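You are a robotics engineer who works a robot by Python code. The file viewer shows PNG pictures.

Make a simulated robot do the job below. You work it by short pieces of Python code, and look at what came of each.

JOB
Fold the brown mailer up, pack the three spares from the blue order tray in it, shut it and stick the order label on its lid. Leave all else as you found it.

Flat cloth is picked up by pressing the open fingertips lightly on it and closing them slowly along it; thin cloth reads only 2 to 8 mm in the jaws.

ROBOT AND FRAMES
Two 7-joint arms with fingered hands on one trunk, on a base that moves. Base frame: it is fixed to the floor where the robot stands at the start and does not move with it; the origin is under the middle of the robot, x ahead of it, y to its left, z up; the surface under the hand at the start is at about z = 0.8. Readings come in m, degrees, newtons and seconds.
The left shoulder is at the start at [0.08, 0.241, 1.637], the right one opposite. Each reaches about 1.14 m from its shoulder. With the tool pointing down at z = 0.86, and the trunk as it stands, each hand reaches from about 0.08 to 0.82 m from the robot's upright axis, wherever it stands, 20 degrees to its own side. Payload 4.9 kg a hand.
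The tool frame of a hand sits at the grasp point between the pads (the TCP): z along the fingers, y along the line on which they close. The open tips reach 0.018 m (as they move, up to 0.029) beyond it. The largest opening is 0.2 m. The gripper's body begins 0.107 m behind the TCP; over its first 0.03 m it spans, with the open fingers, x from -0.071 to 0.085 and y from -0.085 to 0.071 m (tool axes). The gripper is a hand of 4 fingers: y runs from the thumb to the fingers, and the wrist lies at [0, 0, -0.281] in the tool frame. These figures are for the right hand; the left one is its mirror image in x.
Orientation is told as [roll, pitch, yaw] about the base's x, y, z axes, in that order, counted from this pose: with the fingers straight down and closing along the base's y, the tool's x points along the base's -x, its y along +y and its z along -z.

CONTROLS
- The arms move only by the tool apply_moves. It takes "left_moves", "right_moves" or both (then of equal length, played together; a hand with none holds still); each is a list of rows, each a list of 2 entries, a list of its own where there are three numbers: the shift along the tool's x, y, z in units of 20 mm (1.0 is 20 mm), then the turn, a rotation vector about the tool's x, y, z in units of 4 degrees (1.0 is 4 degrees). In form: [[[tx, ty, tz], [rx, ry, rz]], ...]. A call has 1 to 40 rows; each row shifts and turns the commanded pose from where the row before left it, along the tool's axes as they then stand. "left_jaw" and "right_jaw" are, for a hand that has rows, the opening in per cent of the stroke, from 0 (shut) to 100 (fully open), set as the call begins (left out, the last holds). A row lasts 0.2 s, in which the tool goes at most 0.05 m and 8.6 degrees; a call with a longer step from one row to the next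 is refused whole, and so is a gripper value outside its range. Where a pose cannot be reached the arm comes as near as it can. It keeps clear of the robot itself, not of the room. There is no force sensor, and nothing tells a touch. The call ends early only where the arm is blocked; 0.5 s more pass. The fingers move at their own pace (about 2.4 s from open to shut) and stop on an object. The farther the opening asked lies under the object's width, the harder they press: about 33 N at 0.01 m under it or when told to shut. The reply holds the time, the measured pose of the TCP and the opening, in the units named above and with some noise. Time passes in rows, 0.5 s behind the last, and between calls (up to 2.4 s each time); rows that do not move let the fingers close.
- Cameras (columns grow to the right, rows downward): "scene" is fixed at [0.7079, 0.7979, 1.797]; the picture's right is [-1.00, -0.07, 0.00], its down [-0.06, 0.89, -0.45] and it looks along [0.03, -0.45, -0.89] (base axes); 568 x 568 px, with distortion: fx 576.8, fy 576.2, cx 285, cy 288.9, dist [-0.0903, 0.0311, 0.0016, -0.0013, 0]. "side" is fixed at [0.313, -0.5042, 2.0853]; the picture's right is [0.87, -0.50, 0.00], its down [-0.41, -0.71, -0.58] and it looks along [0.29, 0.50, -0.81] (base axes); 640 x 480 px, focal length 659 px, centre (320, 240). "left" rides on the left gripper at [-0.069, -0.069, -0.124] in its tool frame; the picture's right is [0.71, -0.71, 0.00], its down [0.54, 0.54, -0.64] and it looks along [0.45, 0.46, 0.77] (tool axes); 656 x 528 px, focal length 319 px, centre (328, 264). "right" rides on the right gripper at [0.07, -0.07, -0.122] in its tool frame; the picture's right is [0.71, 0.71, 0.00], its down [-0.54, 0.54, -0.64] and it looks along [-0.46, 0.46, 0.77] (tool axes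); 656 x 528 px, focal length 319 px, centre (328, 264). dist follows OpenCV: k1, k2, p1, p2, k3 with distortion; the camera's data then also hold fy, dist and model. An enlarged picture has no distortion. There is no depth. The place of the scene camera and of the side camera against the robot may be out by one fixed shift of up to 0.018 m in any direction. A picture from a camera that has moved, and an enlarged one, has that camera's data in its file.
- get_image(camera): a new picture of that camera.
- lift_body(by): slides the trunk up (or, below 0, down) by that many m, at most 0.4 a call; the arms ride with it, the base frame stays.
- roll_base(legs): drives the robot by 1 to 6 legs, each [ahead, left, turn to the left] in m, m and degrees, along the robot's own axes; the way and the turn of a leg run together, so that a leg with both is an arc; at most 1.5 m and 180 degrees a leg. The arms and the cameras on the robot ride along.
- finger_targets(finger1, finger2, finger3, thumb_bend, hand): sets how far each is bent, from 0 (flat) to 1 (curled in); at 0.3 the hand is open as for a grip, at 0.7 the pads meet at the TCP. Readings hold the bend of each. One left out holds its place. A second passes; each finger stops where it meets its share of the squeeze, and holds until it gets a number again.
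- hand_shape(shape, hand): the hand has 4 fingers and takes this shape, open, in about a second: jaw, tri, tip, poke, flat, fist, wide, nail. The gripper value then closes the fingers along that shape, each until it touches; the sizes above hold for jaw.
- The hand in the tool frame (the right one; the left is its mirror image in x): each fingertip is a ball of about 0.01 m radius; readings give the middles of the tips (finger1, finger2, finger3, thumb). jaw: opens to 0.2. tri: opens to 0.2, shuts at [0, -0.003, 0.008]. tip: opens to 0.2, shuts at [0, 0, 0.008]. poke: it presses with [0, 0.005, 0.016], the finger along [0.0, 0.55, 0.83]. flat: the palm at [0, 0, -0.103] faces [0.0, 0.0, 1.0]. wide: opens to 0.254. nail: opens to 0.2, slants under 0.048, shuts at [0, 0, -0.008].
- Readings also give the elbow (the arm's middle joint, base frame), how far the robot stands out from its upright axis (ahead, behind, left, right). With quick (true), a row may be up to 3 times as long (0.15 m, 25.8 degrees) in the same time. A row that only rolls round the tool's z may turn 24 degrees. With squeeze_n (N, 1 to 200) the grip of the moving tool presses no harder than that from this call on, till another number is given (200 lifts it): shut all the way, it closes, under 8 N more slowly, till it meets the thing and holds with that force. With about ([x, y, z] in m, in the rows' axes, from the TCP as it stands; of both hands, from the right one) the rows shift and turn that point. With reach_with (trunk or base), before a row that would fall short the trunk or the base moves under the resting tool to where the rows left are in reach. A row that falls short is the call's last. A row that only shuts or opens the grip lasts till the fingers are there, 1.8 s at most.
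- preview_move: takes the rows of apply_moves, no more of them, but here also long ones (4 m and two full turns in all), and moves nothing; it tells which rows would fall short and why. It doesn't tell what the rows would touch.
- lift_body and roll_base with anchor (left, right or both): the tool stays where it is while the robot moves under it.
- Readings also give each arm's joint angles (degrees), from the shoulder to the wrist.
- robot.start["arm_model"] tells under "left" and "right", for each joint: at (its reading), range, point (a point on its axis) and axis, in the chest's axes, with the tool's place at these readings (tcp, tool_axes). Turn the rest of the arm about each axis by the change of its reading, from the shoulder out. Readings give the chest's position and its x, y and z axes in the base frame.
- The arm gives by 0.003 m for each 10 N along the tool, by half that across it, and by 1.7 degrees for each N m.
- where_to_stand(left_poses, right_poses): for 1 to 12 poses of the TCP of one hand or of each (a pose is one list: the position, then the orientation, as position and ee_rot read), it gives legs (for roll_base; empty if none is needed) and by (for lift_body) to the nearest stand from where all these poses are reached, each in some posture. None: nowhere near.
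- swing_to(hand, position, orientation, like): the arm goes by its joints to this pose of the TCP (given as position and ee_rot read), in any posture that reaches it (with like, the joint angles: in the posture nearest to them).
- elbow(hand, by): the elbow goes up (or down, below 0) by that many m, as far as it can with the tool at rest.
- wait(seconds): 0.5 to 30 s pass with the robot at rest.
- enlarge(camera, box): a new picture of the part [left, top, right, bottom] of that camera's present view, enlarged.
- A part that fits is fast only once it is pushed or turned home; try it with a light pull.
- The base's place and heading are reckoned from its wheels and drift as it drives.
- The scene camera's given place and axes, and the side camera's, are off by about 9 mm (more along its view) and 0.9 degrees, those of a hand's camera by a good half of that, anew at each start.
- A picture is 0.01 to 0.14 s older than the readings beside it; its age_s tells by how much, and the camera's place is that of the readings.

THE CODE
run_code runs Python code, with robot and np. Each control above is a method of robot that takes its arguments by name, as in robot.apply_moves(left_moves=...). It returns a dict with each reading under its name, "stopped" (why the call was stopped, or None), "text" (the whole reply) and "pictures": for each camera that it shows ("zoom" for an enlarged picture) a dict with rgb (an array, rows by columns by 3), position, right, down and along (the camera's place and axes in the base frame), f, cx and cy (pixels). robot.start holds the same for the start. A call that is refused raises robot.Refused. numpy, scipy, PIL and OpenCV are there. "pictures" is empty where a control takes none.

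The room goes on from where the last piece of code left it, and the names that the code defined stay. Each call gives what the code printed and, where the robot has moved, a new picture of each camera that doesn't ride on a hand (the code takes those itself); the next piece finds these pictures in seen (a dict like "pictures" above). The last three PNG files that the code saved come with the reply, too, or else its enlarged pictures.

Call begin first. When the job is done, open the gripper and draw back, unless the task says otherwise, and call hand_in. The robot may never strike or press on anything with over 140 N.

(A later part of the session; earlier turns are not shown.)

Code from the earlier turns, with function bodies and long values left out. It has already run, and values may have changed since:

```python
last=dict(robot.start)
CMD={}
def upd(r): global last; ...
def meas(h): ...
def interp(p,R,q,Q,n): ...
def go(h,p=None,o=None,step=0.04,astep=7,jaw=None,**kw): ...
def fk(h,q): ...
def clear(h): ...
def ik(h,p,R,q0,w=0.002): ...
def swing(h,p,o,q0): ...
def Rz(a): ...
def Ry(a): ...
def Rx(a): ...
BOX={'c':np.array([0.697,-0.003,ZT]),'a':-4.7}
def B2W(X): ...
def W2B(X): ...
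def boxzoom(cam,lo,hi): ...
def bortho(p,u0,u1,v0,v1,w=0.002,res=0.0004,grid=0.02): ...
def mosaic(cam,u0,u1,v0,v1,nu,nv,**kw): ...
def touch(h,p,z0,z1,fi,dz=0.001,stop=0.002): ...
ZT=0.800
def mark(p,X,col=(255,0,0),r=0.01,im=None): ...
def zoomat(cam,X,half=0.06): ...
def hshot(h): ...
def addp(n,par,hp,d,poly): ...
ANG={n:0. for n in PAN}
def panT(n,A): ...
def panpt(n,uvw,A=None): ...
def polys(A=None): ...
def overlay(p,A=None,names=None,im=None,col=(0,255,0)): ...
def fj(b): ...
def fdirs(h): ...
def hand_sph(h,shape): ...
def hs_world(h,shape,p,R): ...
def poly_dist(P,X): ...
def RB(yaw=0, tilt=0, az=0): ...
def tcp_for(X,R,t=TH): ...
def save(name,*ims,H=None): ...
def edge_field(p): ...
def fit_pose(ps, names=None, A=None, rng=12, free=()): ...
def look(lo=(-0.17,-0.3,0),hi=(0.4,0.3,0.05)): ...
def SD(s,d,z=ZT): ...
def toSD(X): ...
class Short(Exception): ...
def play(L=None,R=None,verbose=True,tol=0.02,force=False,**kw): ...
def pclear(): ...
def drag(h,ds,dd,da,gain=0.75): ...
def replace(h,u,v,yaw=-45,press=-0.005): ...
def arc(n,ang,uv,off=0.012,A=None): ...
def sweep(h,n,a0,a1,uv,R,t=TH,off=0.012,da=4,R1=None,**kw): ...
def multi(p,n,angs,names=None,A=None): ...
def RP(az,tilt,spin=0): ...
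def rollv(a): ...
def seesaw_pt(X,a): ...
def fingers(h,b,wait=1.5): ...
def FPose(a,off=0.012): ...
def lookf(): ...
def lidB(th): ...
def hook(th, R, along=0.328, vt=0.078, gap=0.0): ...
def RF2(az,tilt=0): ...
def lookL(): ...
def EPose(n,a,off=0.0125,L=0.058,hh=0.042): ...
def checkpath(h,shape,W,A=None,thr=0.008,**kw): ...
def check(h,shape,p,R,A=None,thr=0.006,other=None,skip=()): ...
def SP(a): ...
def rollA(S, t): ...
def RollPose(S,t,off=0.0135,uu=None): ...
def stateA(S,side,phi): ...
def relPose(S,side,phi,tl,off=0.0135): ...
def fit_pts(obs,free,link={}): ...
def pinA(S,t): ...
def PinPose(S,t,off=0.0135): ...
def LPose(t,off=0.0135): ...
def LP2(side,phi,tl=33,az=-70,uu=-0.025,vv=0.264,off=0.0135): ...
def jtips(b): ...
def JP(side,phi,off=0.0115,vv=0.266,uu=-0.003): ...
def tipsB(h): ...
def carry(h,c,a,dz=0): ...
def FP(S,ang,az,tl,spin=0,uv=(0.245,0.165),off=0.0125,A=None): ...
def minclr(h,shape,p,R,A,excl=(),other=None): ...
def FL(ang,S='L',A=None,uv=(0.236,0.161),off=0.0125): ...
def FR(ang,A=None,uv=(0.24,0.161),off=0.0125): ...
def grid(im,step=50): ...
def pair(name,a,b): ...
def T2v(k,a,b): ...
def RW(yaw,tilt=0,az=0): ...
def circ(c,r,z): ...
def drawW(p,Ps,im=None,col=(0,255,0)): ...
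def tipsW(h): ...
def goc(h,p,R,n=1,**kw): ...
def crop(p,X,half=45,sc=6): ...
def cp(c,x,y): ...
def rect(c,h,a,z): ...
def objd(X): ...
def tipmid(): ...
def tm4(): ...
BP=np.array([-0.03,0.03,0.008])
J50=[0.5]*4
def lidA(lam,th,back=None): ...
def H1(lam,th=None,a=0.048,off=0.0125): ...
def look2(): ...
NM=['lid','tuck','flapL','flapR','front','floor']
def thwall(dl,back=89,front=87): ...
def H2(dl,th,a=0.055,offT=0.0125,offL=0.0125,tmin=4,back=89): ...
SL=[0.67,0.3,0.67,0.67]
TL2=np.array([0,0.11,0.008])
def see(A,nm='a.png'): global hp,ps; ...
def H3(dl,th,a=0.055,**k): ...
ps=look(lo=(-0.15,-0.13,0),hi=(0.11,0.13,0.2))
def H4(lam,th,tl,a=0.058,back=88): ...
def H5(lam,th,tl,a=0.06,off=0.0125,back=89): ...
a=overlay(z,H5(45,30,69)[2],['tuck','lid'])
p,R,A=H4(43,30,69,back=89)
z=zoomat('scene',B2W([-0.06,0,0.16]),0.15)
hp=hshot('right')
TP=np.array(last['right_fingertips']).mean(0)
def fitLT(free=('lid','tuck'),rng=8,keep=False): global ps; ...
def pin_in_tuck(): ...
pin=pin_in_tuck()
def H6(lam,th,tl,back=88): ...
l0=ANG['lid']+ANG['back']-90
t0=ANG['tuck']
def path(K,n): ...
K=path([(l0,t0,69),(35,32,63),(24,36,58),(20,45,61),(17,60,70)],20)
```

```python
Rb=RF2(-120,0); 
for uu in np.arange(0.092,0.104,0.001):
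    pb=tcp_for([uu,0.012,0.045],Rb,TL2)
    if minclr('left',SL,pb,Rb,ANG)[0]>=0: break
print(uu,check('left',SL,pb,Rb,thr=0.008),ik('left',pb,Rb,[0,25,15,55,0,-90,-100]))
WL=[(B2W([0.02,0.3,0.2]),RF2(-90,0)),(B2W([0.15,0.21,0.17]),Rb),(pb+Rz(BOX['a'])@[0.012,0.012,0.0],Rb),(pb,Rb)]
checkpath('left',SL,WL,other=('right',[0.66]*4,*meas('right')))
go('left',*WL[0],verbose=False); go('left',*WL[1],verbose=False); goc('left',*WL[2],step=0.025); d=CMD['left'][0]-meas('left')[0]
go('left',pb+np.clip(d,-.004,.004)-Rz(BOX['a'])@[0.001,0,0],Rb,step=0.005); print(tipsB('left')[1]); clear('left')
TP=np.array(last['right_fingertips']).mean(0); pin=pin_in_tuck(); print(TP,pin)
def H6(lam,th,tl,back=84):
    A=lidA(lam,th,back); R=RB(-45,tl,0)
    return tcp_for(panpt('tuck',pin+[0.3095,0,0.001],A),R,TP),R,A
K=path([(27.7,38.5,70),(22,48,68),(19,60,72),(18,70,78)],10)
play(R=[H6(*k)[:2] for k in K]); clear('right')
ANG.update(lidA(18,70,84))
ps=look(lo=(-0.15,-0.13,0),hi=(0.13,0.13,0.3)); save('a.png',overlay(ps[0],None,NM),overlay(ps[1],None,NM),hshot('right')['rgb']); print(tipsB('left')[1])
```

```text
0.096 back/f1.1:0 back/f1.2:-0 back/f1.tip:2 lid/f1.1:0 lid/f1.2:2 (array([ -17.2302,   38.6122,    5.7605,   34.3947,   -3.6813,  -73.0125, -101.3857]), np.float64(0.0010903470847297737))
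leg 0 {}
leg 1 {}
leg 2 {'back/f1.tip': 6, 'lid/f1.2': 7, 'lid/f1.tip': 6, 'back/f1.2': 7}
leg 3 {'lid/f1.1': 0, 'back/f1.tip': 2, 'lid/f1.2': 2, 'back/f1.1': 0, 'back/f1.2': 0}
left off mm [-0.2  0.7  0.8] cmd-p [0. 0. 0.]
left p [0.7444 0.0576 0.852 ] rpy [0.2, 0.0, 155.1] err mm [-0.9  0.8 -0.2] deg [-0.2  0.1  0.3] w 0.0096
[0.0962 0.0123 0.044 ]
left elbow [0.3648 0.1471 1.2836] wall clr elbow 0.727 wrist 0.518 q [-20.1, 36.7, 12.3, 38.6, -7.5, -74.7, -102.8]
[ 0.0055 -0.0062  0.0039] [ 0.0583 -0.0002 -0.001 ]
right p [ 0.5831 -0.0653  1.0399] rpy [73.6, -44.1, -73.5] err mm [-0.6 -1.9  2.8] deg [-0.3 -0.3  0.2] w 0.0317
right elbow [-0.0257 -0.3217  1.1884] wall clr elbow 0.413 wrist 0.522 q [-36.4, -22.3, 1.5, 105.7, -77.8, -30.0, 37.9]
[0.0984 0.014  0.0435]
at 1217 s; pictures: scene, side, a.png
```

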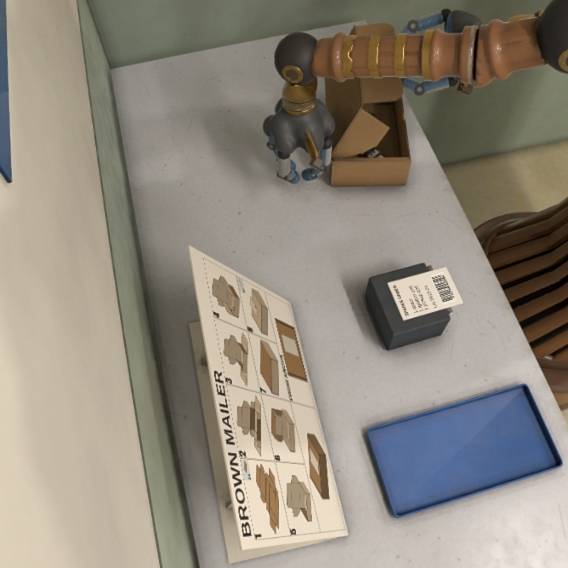

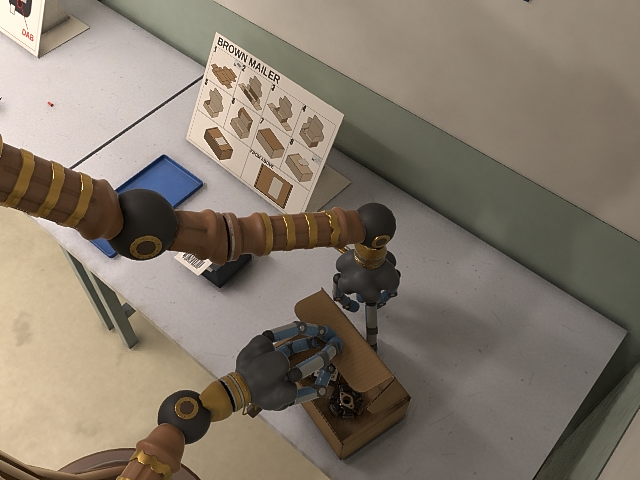

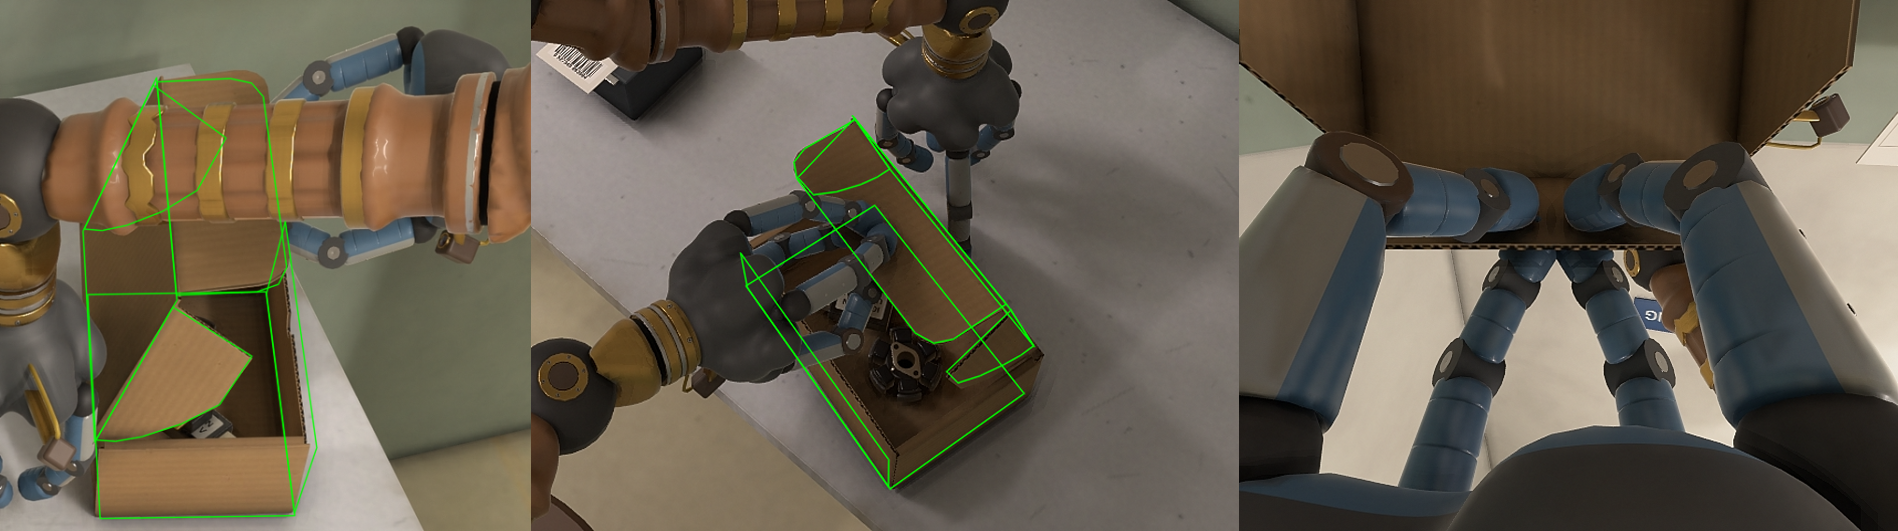

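```python
BOX['c']=BOX['c']+Rz(BOX['a'])@[0.003,0,0]
K=path([(19,69,78),(16,82,84),(13,95,88),(12,104,90)],10)
play(R=[H6(*k)[:2] for k in K]); clear('right')
ANG.update(lidA(12,104,84))
ps=look(lo=(-0.15,-0.13,0),hi=(0.13,0.13,0.3)); save('a.png',overlay(ps[0],None,NM),overlay(ps[1],None,NM),hshot('right')['rgb']); print(tipsB('left')[1],last['right_fingertips'])
upd(robot.wait(seconds=1))
K=path([(12,104,90),(16,88,86),(22,78,86),(28,74,88)],9)
play(R=[H6(*k,back=86)[:2] for k in K])
ANG.update(lidA(28,74,86))
ps=look(lo=(-0.15,-0.13,0),hi=(0.13,0.13,0.3)); save('b.png',overlay(ps[0],None,NM),overlay(ps[1],None,NM),hshot('right')['rgb']); print(tipsB('left')[1],last['right_fingertips'])
```

```text
right p [ 0.6058 -0.0621  1.0192] rpy [91.4, -45.0, -86.3] err mm [ 0.4 -0.5  6.3] deg [ 0.1 -1.  -0.1] w 0.0315
right elbow [ 0.0161 -0.3123  1.1759] wall clr elbow 0.408 wrist 0.521 q [-44.7, -17.5, 7.7, 90.1, -114.8, -36.5, 76.8]
[0.0954 0.0148 0.0433] [[0.0222, -0.0028, 0.0041], [0.0028, 0.0067, 0.0057], [-0.006, -0.0023, 0.0059], [-0.0004, -0.0255, 0.0044]]
right p [ 0.5592 -0.0677  1.0162] rpy [87.7, -45.0, -83.4] err mm [ 0.  -2.2  3.8] deg [ 0.  -0.4  0.2] w 0.032
[0.0921 0.0126 0.0443] [[0.0206, -0.003, 0.003], [0.0039, 0.0058, 0.0064], [-0.0059, -0.0029, 0.0068], [0.0, -0.0228, 0.0031]]
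at 1223 s; pictures: scene, side, a.png, b.png
```

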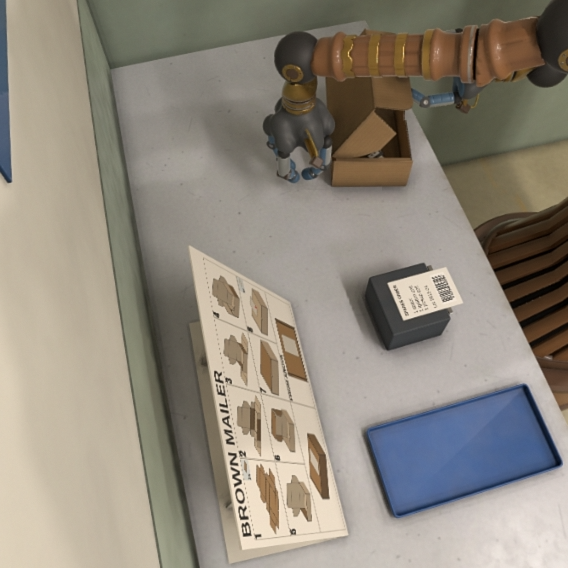

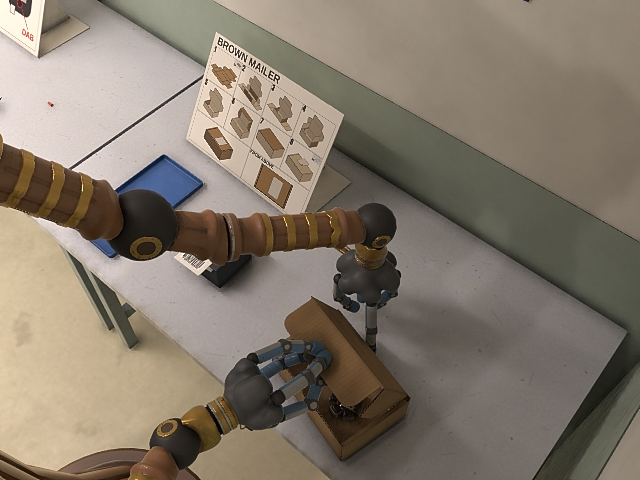

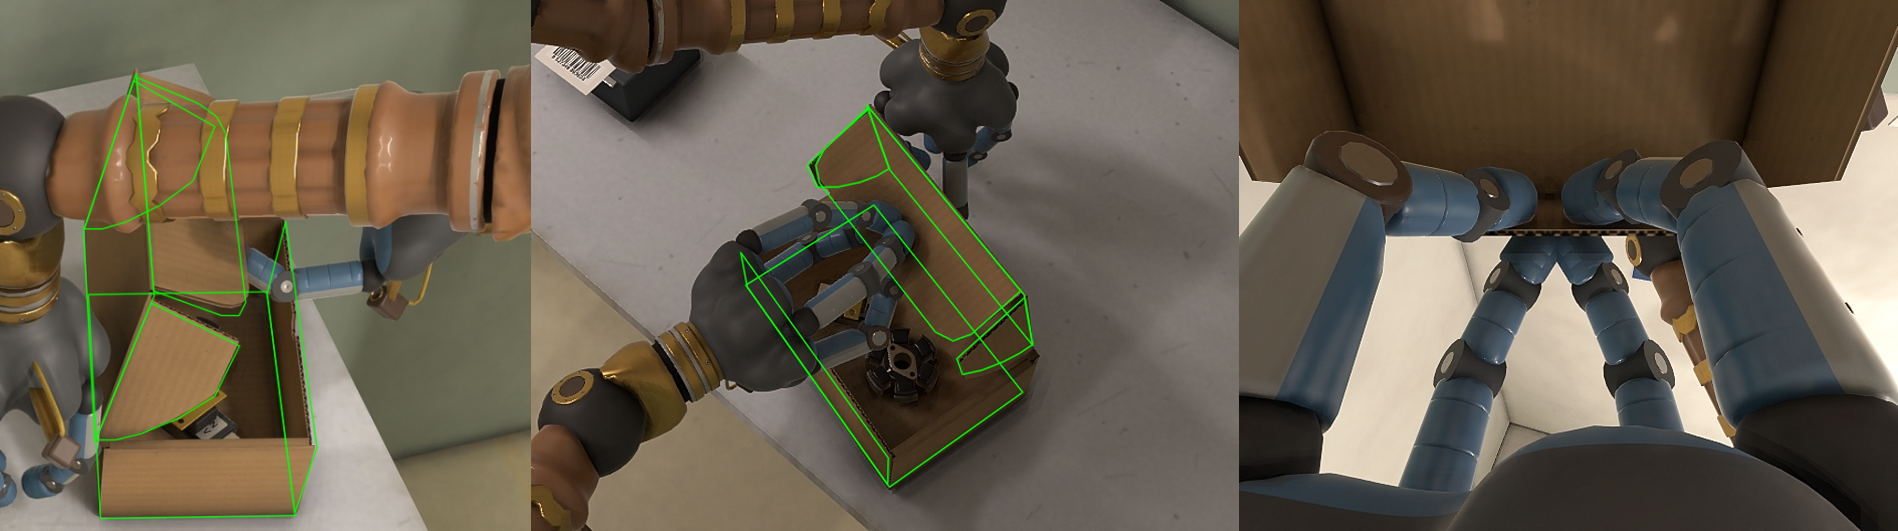

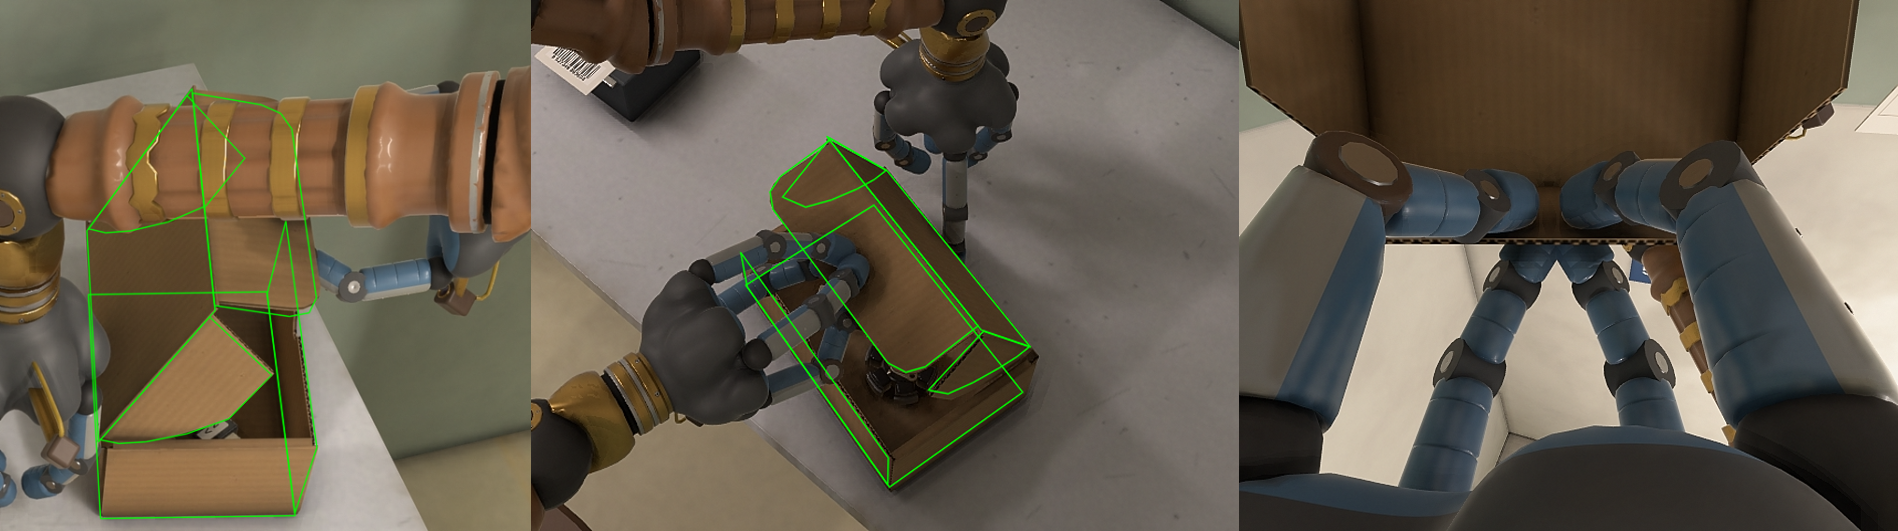

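```python
play(R=[CMD['right']]*5,right_jaw=30)
a=zoomat('scene',B2W([-0.03,0.1,0.16]),0.12)['rgb']
p,R=CMD['right']
go('right',p+Rz(BOX['a'])@[-0.012,0,-0.008],R,step=0.005); go('right',p+Rz(BOX['a'])@[-0.055,0,-0.02],R,step=0.008); upd(robot.wait(seconds=1))
ps=look(lo=(-0.15,-0.13,0),hi=(0.13,0.13,0.3)); 
save('a.png',a,multi(ps[0],'lid',[40,46,52],['lid','tuck'],lidA(40,68,86)),multi(ps[1],'lid',[40,46,52],['lid','tuck'],lidA(40,68,86))); save('b.png',hshot('right')['rgb']); clear('right')
```

```text
right p [ 0.5589 -0.0649  1.0131] rpy [87.2, -45.1, -83.1] err mm [-0.3  0.6  0.7] deg [-0.1 -0.   0.1] w 0.0611
right p [ 0.5477 -0.0671  1.0043] rpy [87.1, -45.1, -83.1] err mm [ 0.5 -0.6 -0.1] deg [-0.1  0.   0. ] w 0.0611
right p [ 0.5059 -0.0698  0.9913] rpy [87.1, -45.1, -83.1] err mm [ 1.5  0.3 -1.1] deg [-0.1  0.   0. ] w 0.0611
right elbow [-0.037  -0.3535  1.1968] wall clr elbow 0.387 wrist 0.545 q [-44.8, -26.3, -0.4, 94.2, -111.7, -44.1, 75.2]
at 1230 s; pictures: scene, side, a.png, b.png
```

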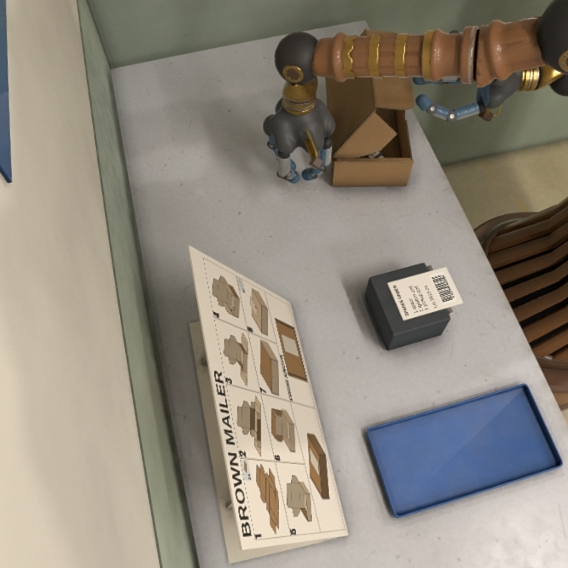

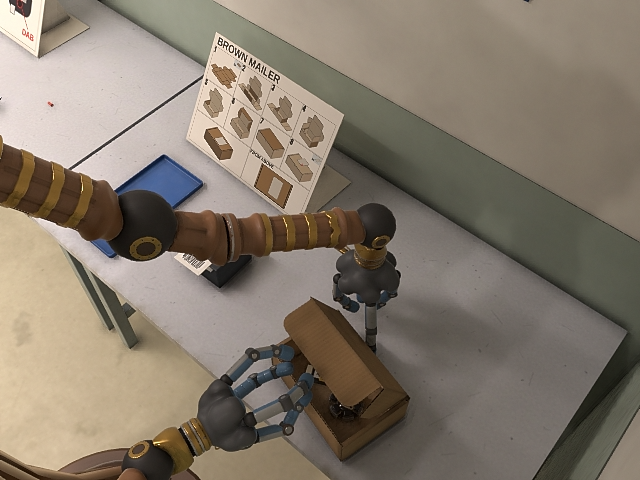

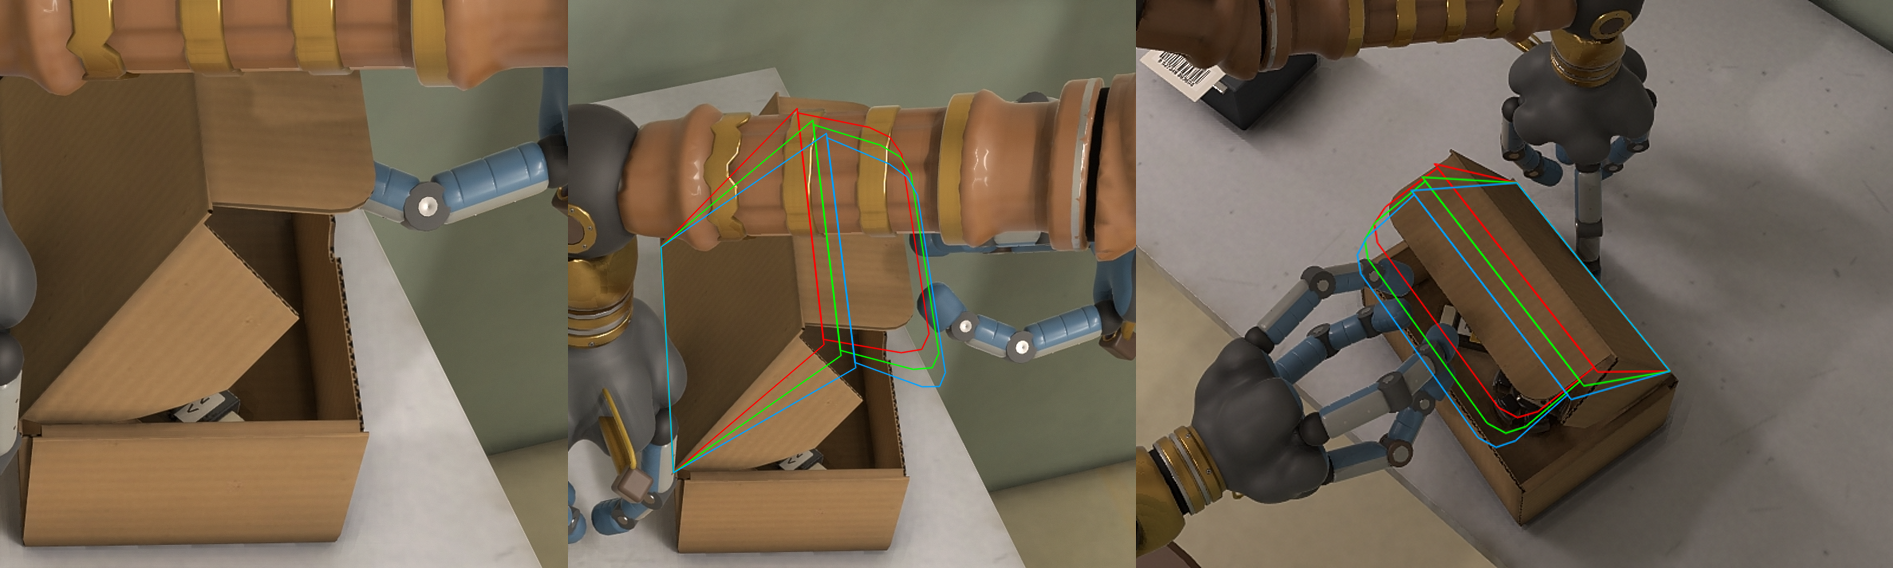

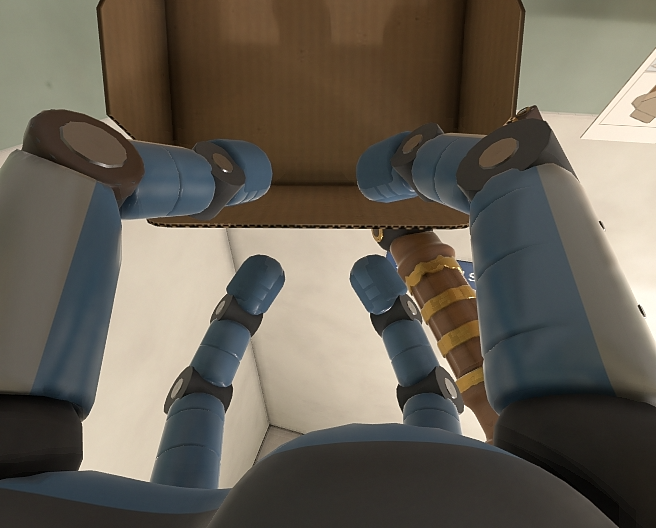

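```python
ANG.update(lidA(29,68,86)); ANG['front']=89
fit_pose(ps,names=['floor','sideL','sideR'],rng=8)
fit_pose(ps,names=['floor','tuck','sideL','sideR','back','lid'],free=('lid','tuck','back'),rng=8)
lam0=ANG['lid']+ANG['back']-90; th0=ANG['tuck']; print(lam0,th0)
def H7(dl,th,a=0.052,back=88,offT=0.012,offL=0.012): return H2(dl,th,a=a,offT=offT,offL=offL,tmin=8,back=back)
ol=('left',SL,*meas('left'))
p0,R0_,A=H7(90-lam0+5,th0,back=86)
W=[(B2W([-0.13,0,0.25]),RB(-45,65,0)),(B2W([-0.10,0,0.29]),RB(-45,35,0)),(p0+[0,0,0.025],R0_),(p0,R0_)]
checkpath('right',J50,W,other=ol)
for k in [(55,69),(45,70),(36,72),(33,85),(32,103),(26,100)]:
    ph,Rh,A=H7(*k); print(k,W2B(ph).round(3),check('right',J50,ph,Rh,A,thr=0.008,other=ol),panpt('tuck',[0.385,0,0.001],A).round(3))
go('right',*W[0],verbose=False); play(R=[CMD['right']]*3,right_jaw=50)
for w in W[1:]: go('right',*w,step=0.03,verbose=False)
clear('right')
K=path([(90-lam0+5,th0),(50,th0+1),(35,th0+4)],11)
play(R=[H7(*k)[:2] for k in K])
see(H7(*K[-1])[2]); print(tipsB('left')[1])
```

```text
pose [ 0.6049 -0.0632  4.8893] n 119 med 0.13
pose [ 0.605  -0.0633  4.9919 35.1054 67.167  83.9239] n 226 med 0.19
29.029310913772093 67.16703351636781
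leg 0 {}
leg 1 {}
leg 2 {}
leg 3 {}
(55, 69) [-0.019  0.     0.219] tuck/f0.2:8 tuck/f0.tip:-0 tuck/f3.2:8 tuck/f3.tip:-0 [-0.08   0.     0.187]
(45, 70) [-0.038 -0.     0.191] tuck/f0.tip:0 tuck/f3.tip:-0 [-0.095  0.     0.157]
(36, 72) [-0.05  -0.     0.164] lid/f1.tip:1 lid/f2.tip:1 tuck/f0.tip:-0 tuck/f3.tip:-0 [-0.103  0.     0.126]
(33, 85) [-0.049 -0.     0.149] lid/f1.2:7 lid/f1.tip:0 lid/f2.2:7 lid/f2.tip:0 tuck/f0.2:8 tuck/f0.tip:0 tuck/f3.2:8 tuck/f3.tip:0 [-0.093  0.     0.105]
(32, 103) [-0.038 -0.     0.138] lid/f1.2:7 lid/f1.tip:0 lid/f2.2:7 lid/f2.tip:0 tuck/f0.2:7 tuck/f0.tip:0 tuck/f3.2:7 tuck/f3.tip:-0 [-0.072  0.     0.091]
(26, 100) [-0.046 -0.     0.126] lid/f1.2:7 lid/f1.tip:-0 lid/f2.2:7 lid/f2.tip:-0 tuck/f0.2:7 tuck/f0.tip:0 tuck/f3.2:7 tuck/f3.tip:0 [-0.076  0.     0.076]
right p [ 0.4765 -0.0747  1.05  ] rpy [56.6, -39.7, -61.8] err mm [ 1.  -0.1  0. ] deg [0.1 0.1 0.3] w 0.1001
right elbow [ 0.199  -0.1844  1.1854] wall clr elbow 0.469 wrist 0.455 q [-29.2, 11.8, 11.1, 103.7, -4.2, -107.2, -33.5]
right p [ 0.5563 -0.0679  0.9641] rpy [5.9, -5.5, -40.1] err mm [ 2.7 -0.2  2.7] deg [ 0.3 -0.   0.2] w 0.1002
[0.0946 0.0131 0.0439]
at 1240 s; pictures: scene, side, a.png, raw.png
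```

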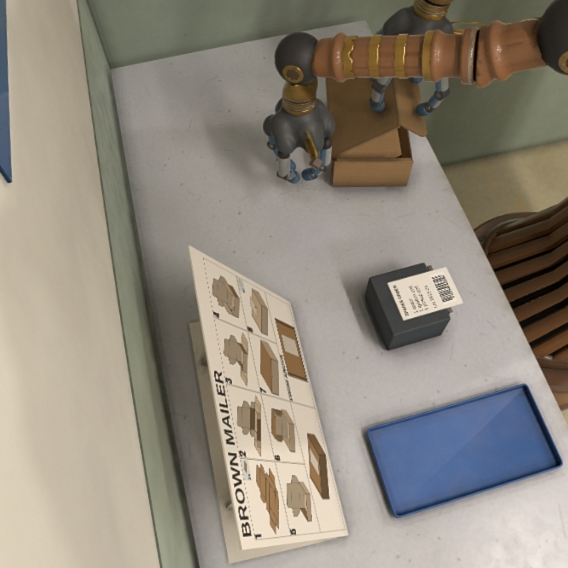

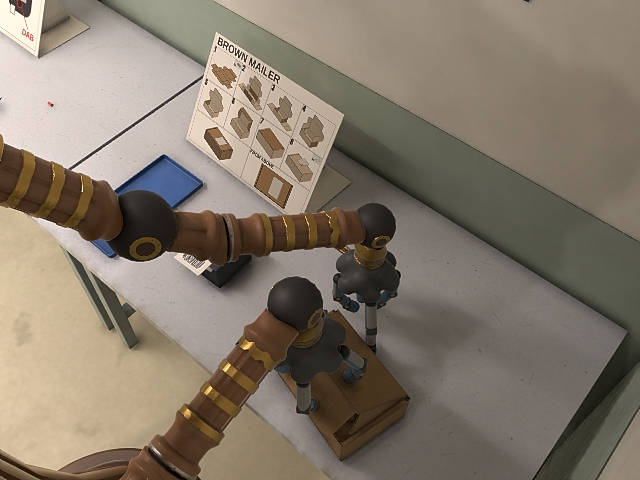

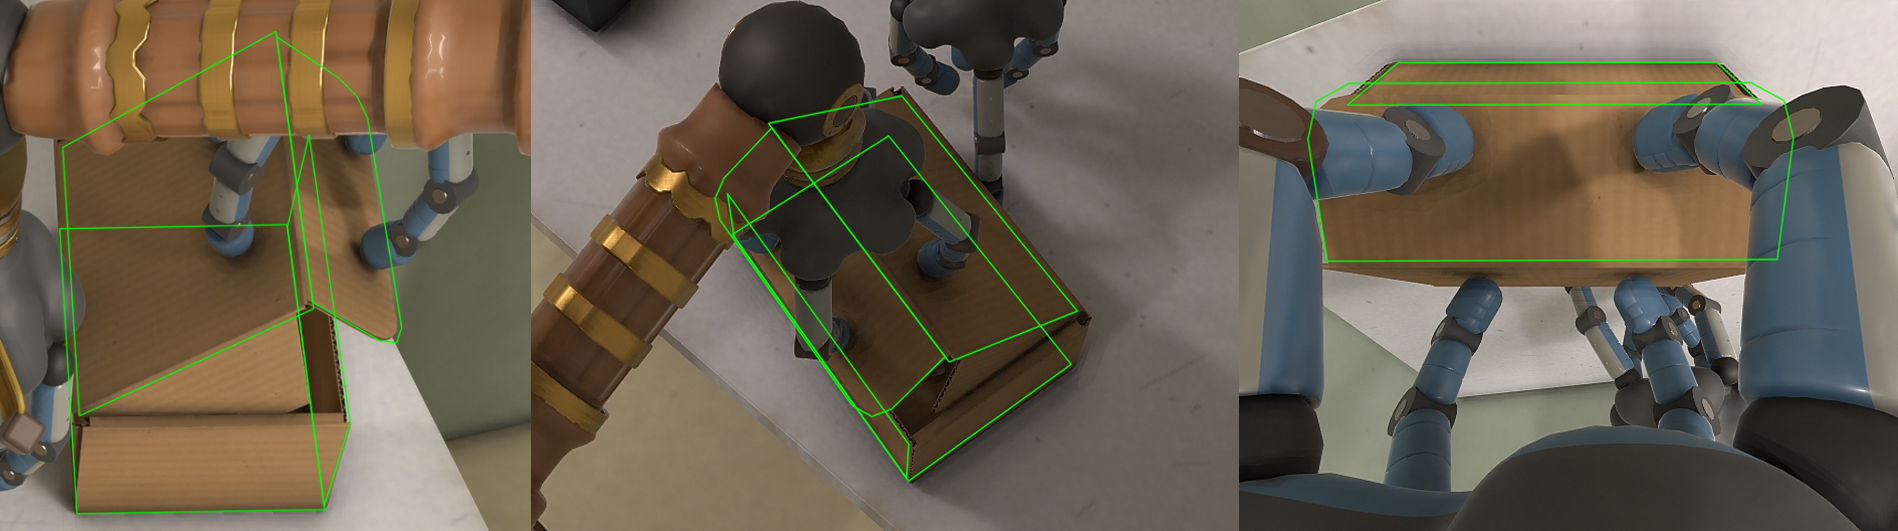

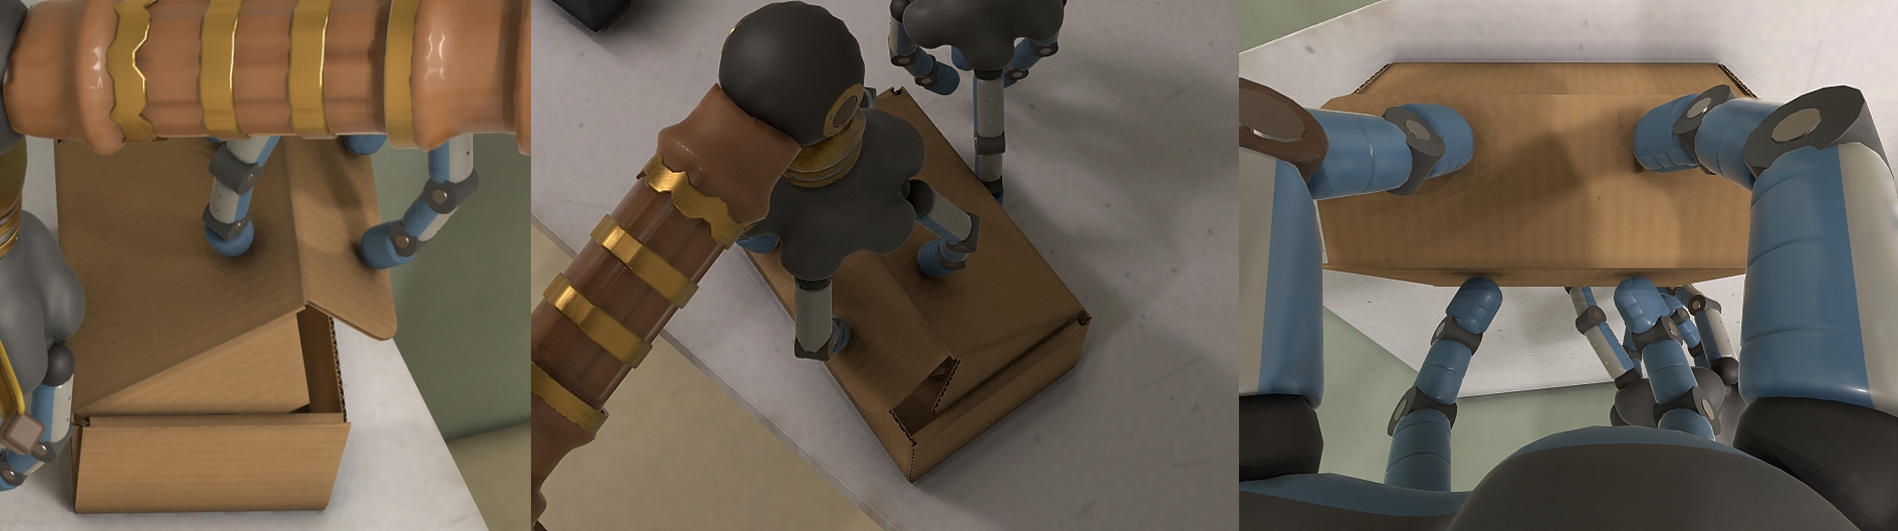

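```python
K=path([(35,72),(33.5,85),(32.5,102)],9)
play(R=[H7(*k,back=85)[:2] for k in K])
A=H7(*K[-1],back=85)[2]
def see2(A):
    global ps,hp
    z=zoomat('scene',B2W([-0.06,0.10,0.1]),0.075); z2=zoomat('side',B2W([-0.06,-0.10,0.1]),0.075); hp=hshot('right'); ps=[z,z2]
    save('a.png',overlay(z,A,['lid','tuck','front']),overlay(z2,A,['lid','tuck','front']),overlay(hp,A,['tuck','front']))
    save('raw.png',z['rgb'],z2['rgb'],hp['rgb'])
see2(A); print(tipsB('left')[1],tipsB('right'))
```

```text
right p [ 0.5712 -0.066   0.9401] rpy [12.7, -12.0, -41.2] err mm [0.4 0.2 1.3] deg [0.3 0.3 0.2] w 0.1003
[0.0938 0.0131 0.0441] [[-0.073   0.0427  0.1196]
 [ 0.0094  0.0426  0.1452]
 [ 0.0089 -0.0416  0.145 ]
 [-0.0722 -0.042   0.1191]]
at 1242 s; pictures: scene, side, a.png, raw.png
```

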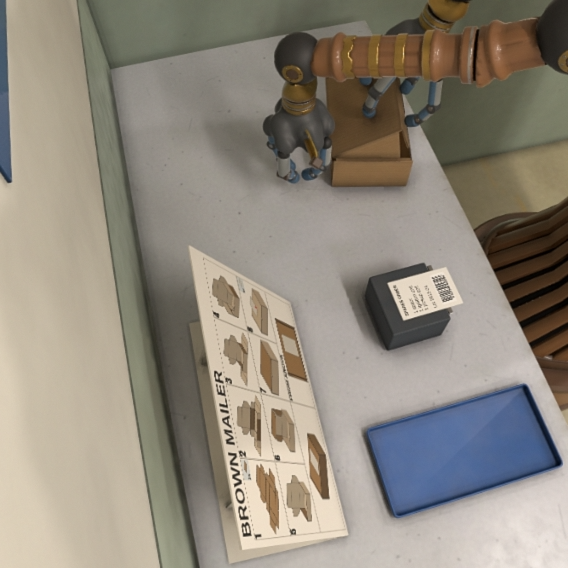

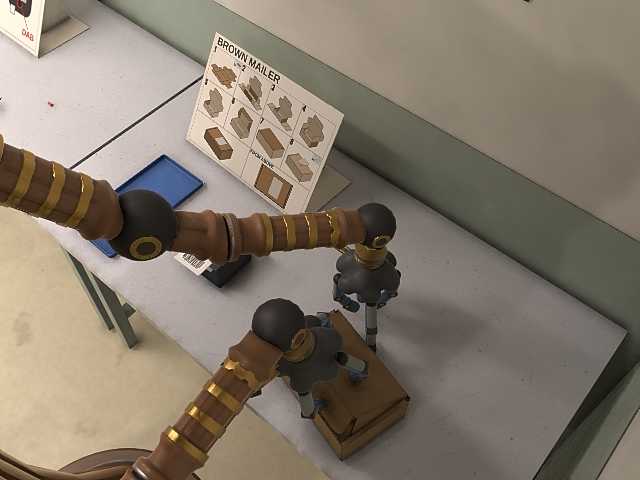

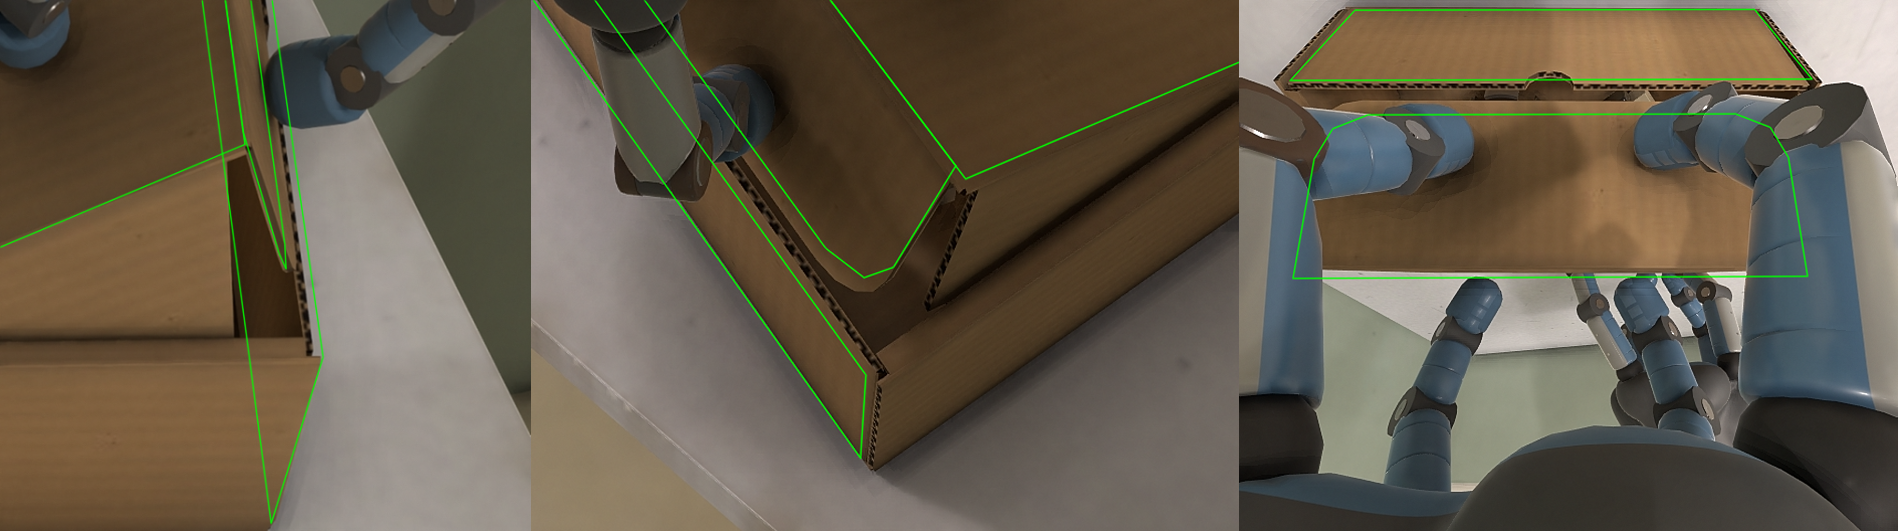

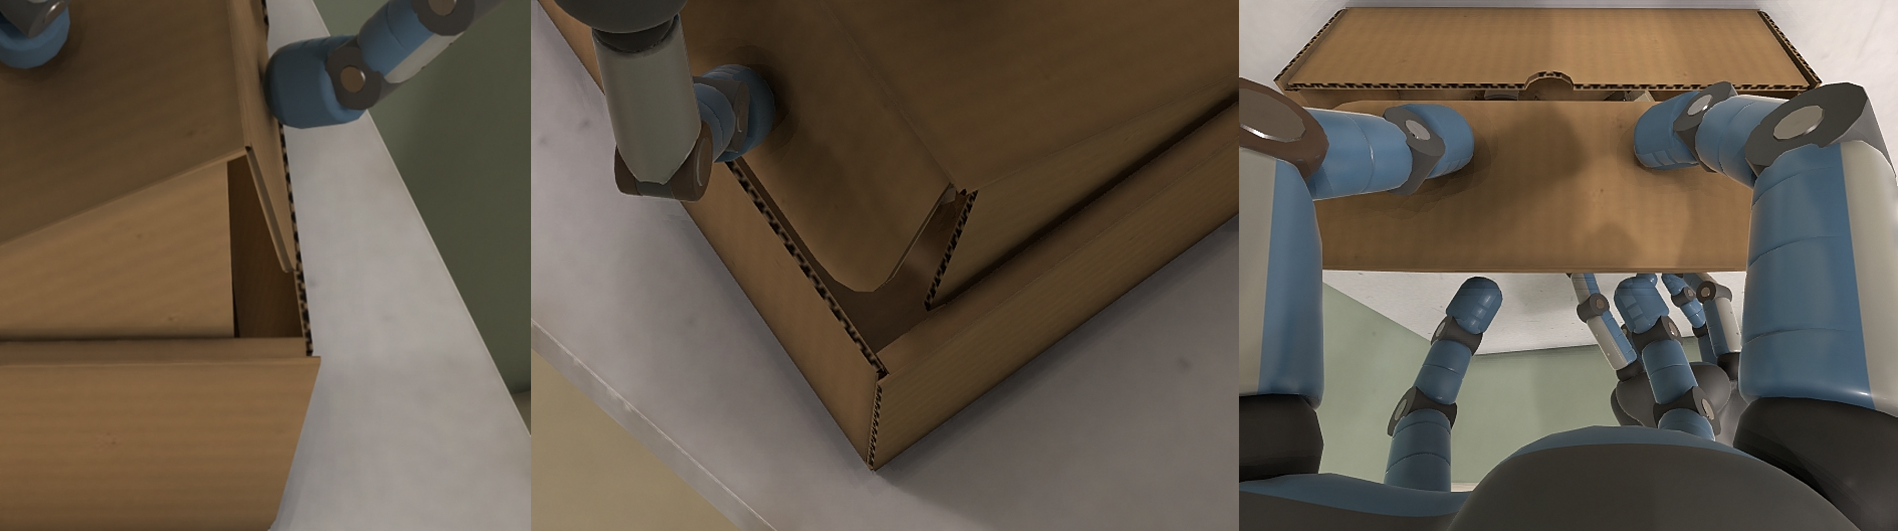

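```python
K=[(32,104),(30.5,105),(29,105),(27.5,105),(26,104.5),(25,104)]
play(R=[H7(*k,back=85)[:2] for k in K])
A=H7(*K[-1],back=85)[2]; see2(A); print(tipsB('left')[1],tipsB('right'))
```

```text
right p [ 0.5678 -0.0667  0.9238] rpy [18.5, -17.4, -42.6] err mm [ 1.8 -0.   1.6] deg [0.1 0.2 0.3] w 0.1005
[0.0954 0.0149 0.0433] [[-0.0718  0.0418  0.0989]
 [ 0.0048  0.0423  0.1346]
 [ 0.0045 -0.0419  0.1345]
 [-0.0724 -0.0425  0.0979]]
at 1244 s; pictures: scene, side, a.png, raw.png
```

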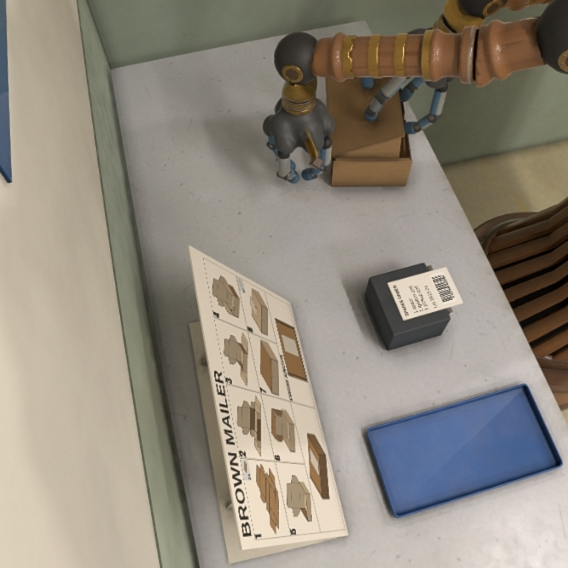

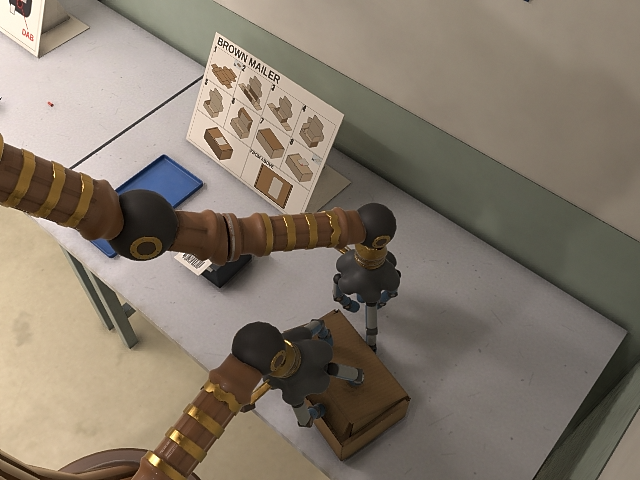

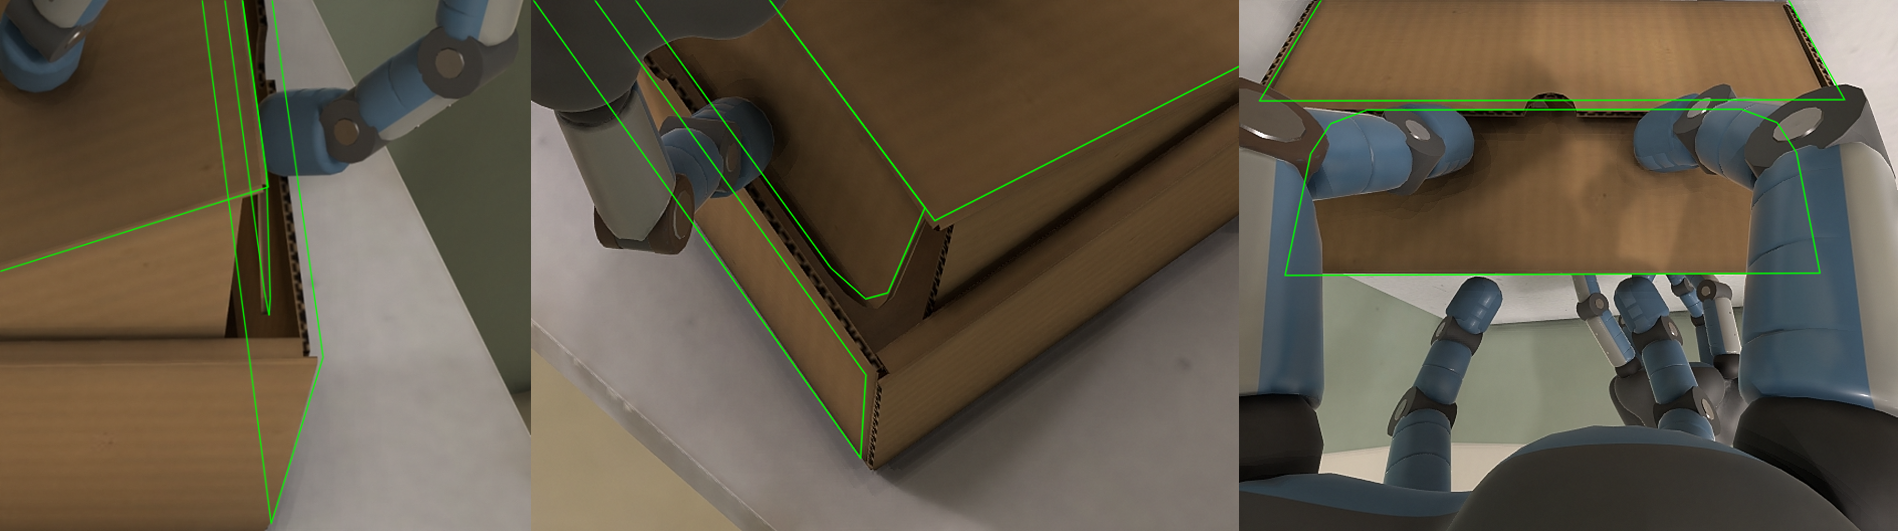

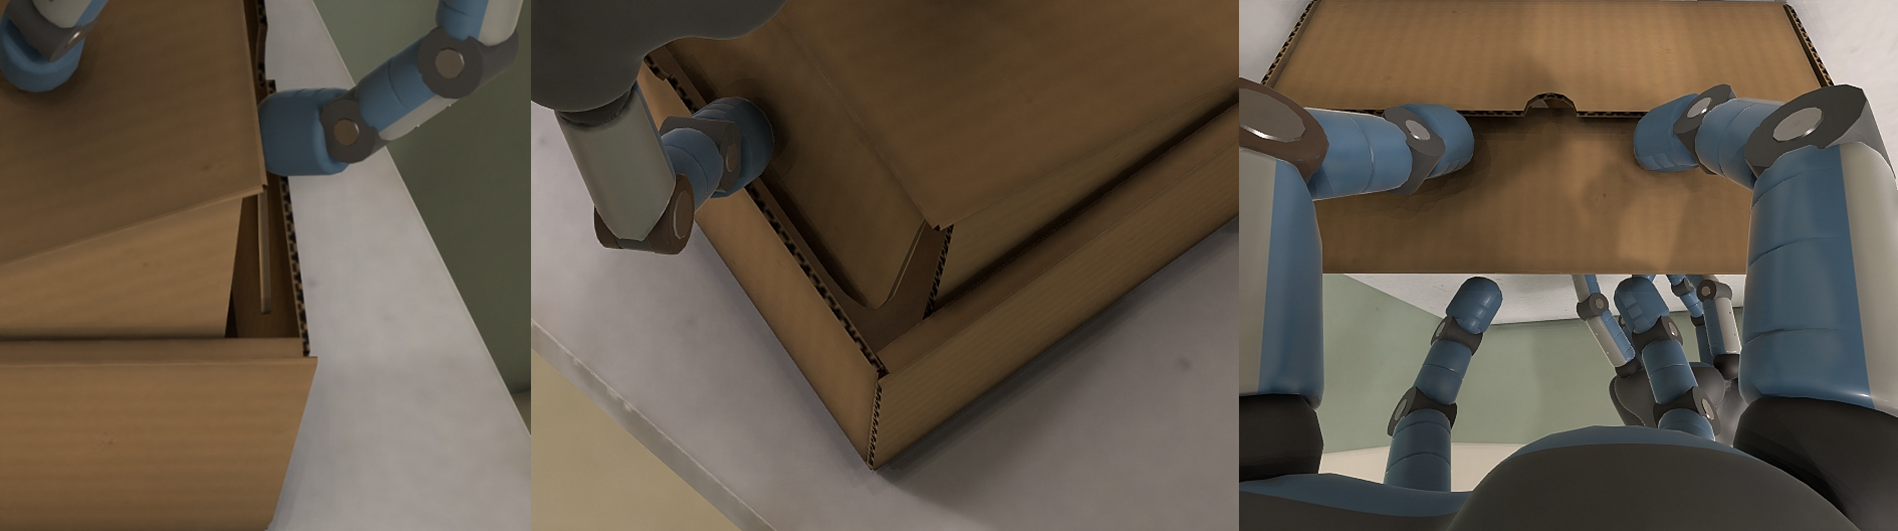

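```python
def H8(dl,b,tl,back=86,off=0.012):
    A=lidA(90-dl,90+dl*0.35,back); A['front']=84; R=RB(-45,tl,0)
    return tcp_for(panpt('lid',[0.3095-b,0,0.001-off],A),R,BP),R,A
K=[(24.5,0.061,24),(23.5,0.056,22),(22.5,0.051,19),(21,0.046,16),(19,0.042,14),(16.5,0.038,12),(14,0.036,11),(11.5,0.034,10),(9,0.033,10),(6,0.033,10)]
for k in K[::2]:
    ph,Rh,A=H8(*k); print(k,W2B(ph).round(3),check('right',J50,ph,Rh,A,thr=0.008,other=ol))
play(R=[H8(*k)[:2] for k in K])
see2(H8(*K[-1])[2]); print(tipsB('left')[1],tipsB('right'))
```

```text
(24.5, 0.061, 24) [-0.036 -0.     0.12 ] lid/f1.2:7 lid/f1.tip:0 lid/f2.2:7 lid/f2.tip:0 tuck/f0.2:-2 tuck/f0.tip:-9 tuck/f3.2:-2 tuck/f3.tip:-9
(22.5, 0.051, 19) [-0.047  0.     0.125] lid/f1.2:8 lid/f1.tip:-0 lid/f2.2:8 lid/f2.tip:-0 tuck/f0.tip:6 tuck/f3.tip:6
(19, 0.042, 14) [-0.059  0.     0.126] lid/f1.tip:0 lid/f2.tip:0
(14, 0.036, 11) [-0.069  0.     0.121] lid/f1.tip:0 lid/f2.tip:0
(9, 0.033, 10) [-0.075 -0.     0.113] lid/f1.tip:0 lid/f2.tip:0
right p [ 0.5314 -0.0696  0.9084] rpy [7.3, -7.1, -40.5] err mm [2.3 0.3 1.8] deg [ 0.1 -0.2 -0. ] w 0.0994
[0.0939 0.0131 0.0441] [[-0.1132  0.0437  0.0927]
 [-0.0311  0.0419  0.1072]
 [-0.0317 -0.0417  0.1078]
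 [-0.1146 -0.0421  0.0926]]
at 1246 s; pictures: scene, side, a.png, raw.png
```

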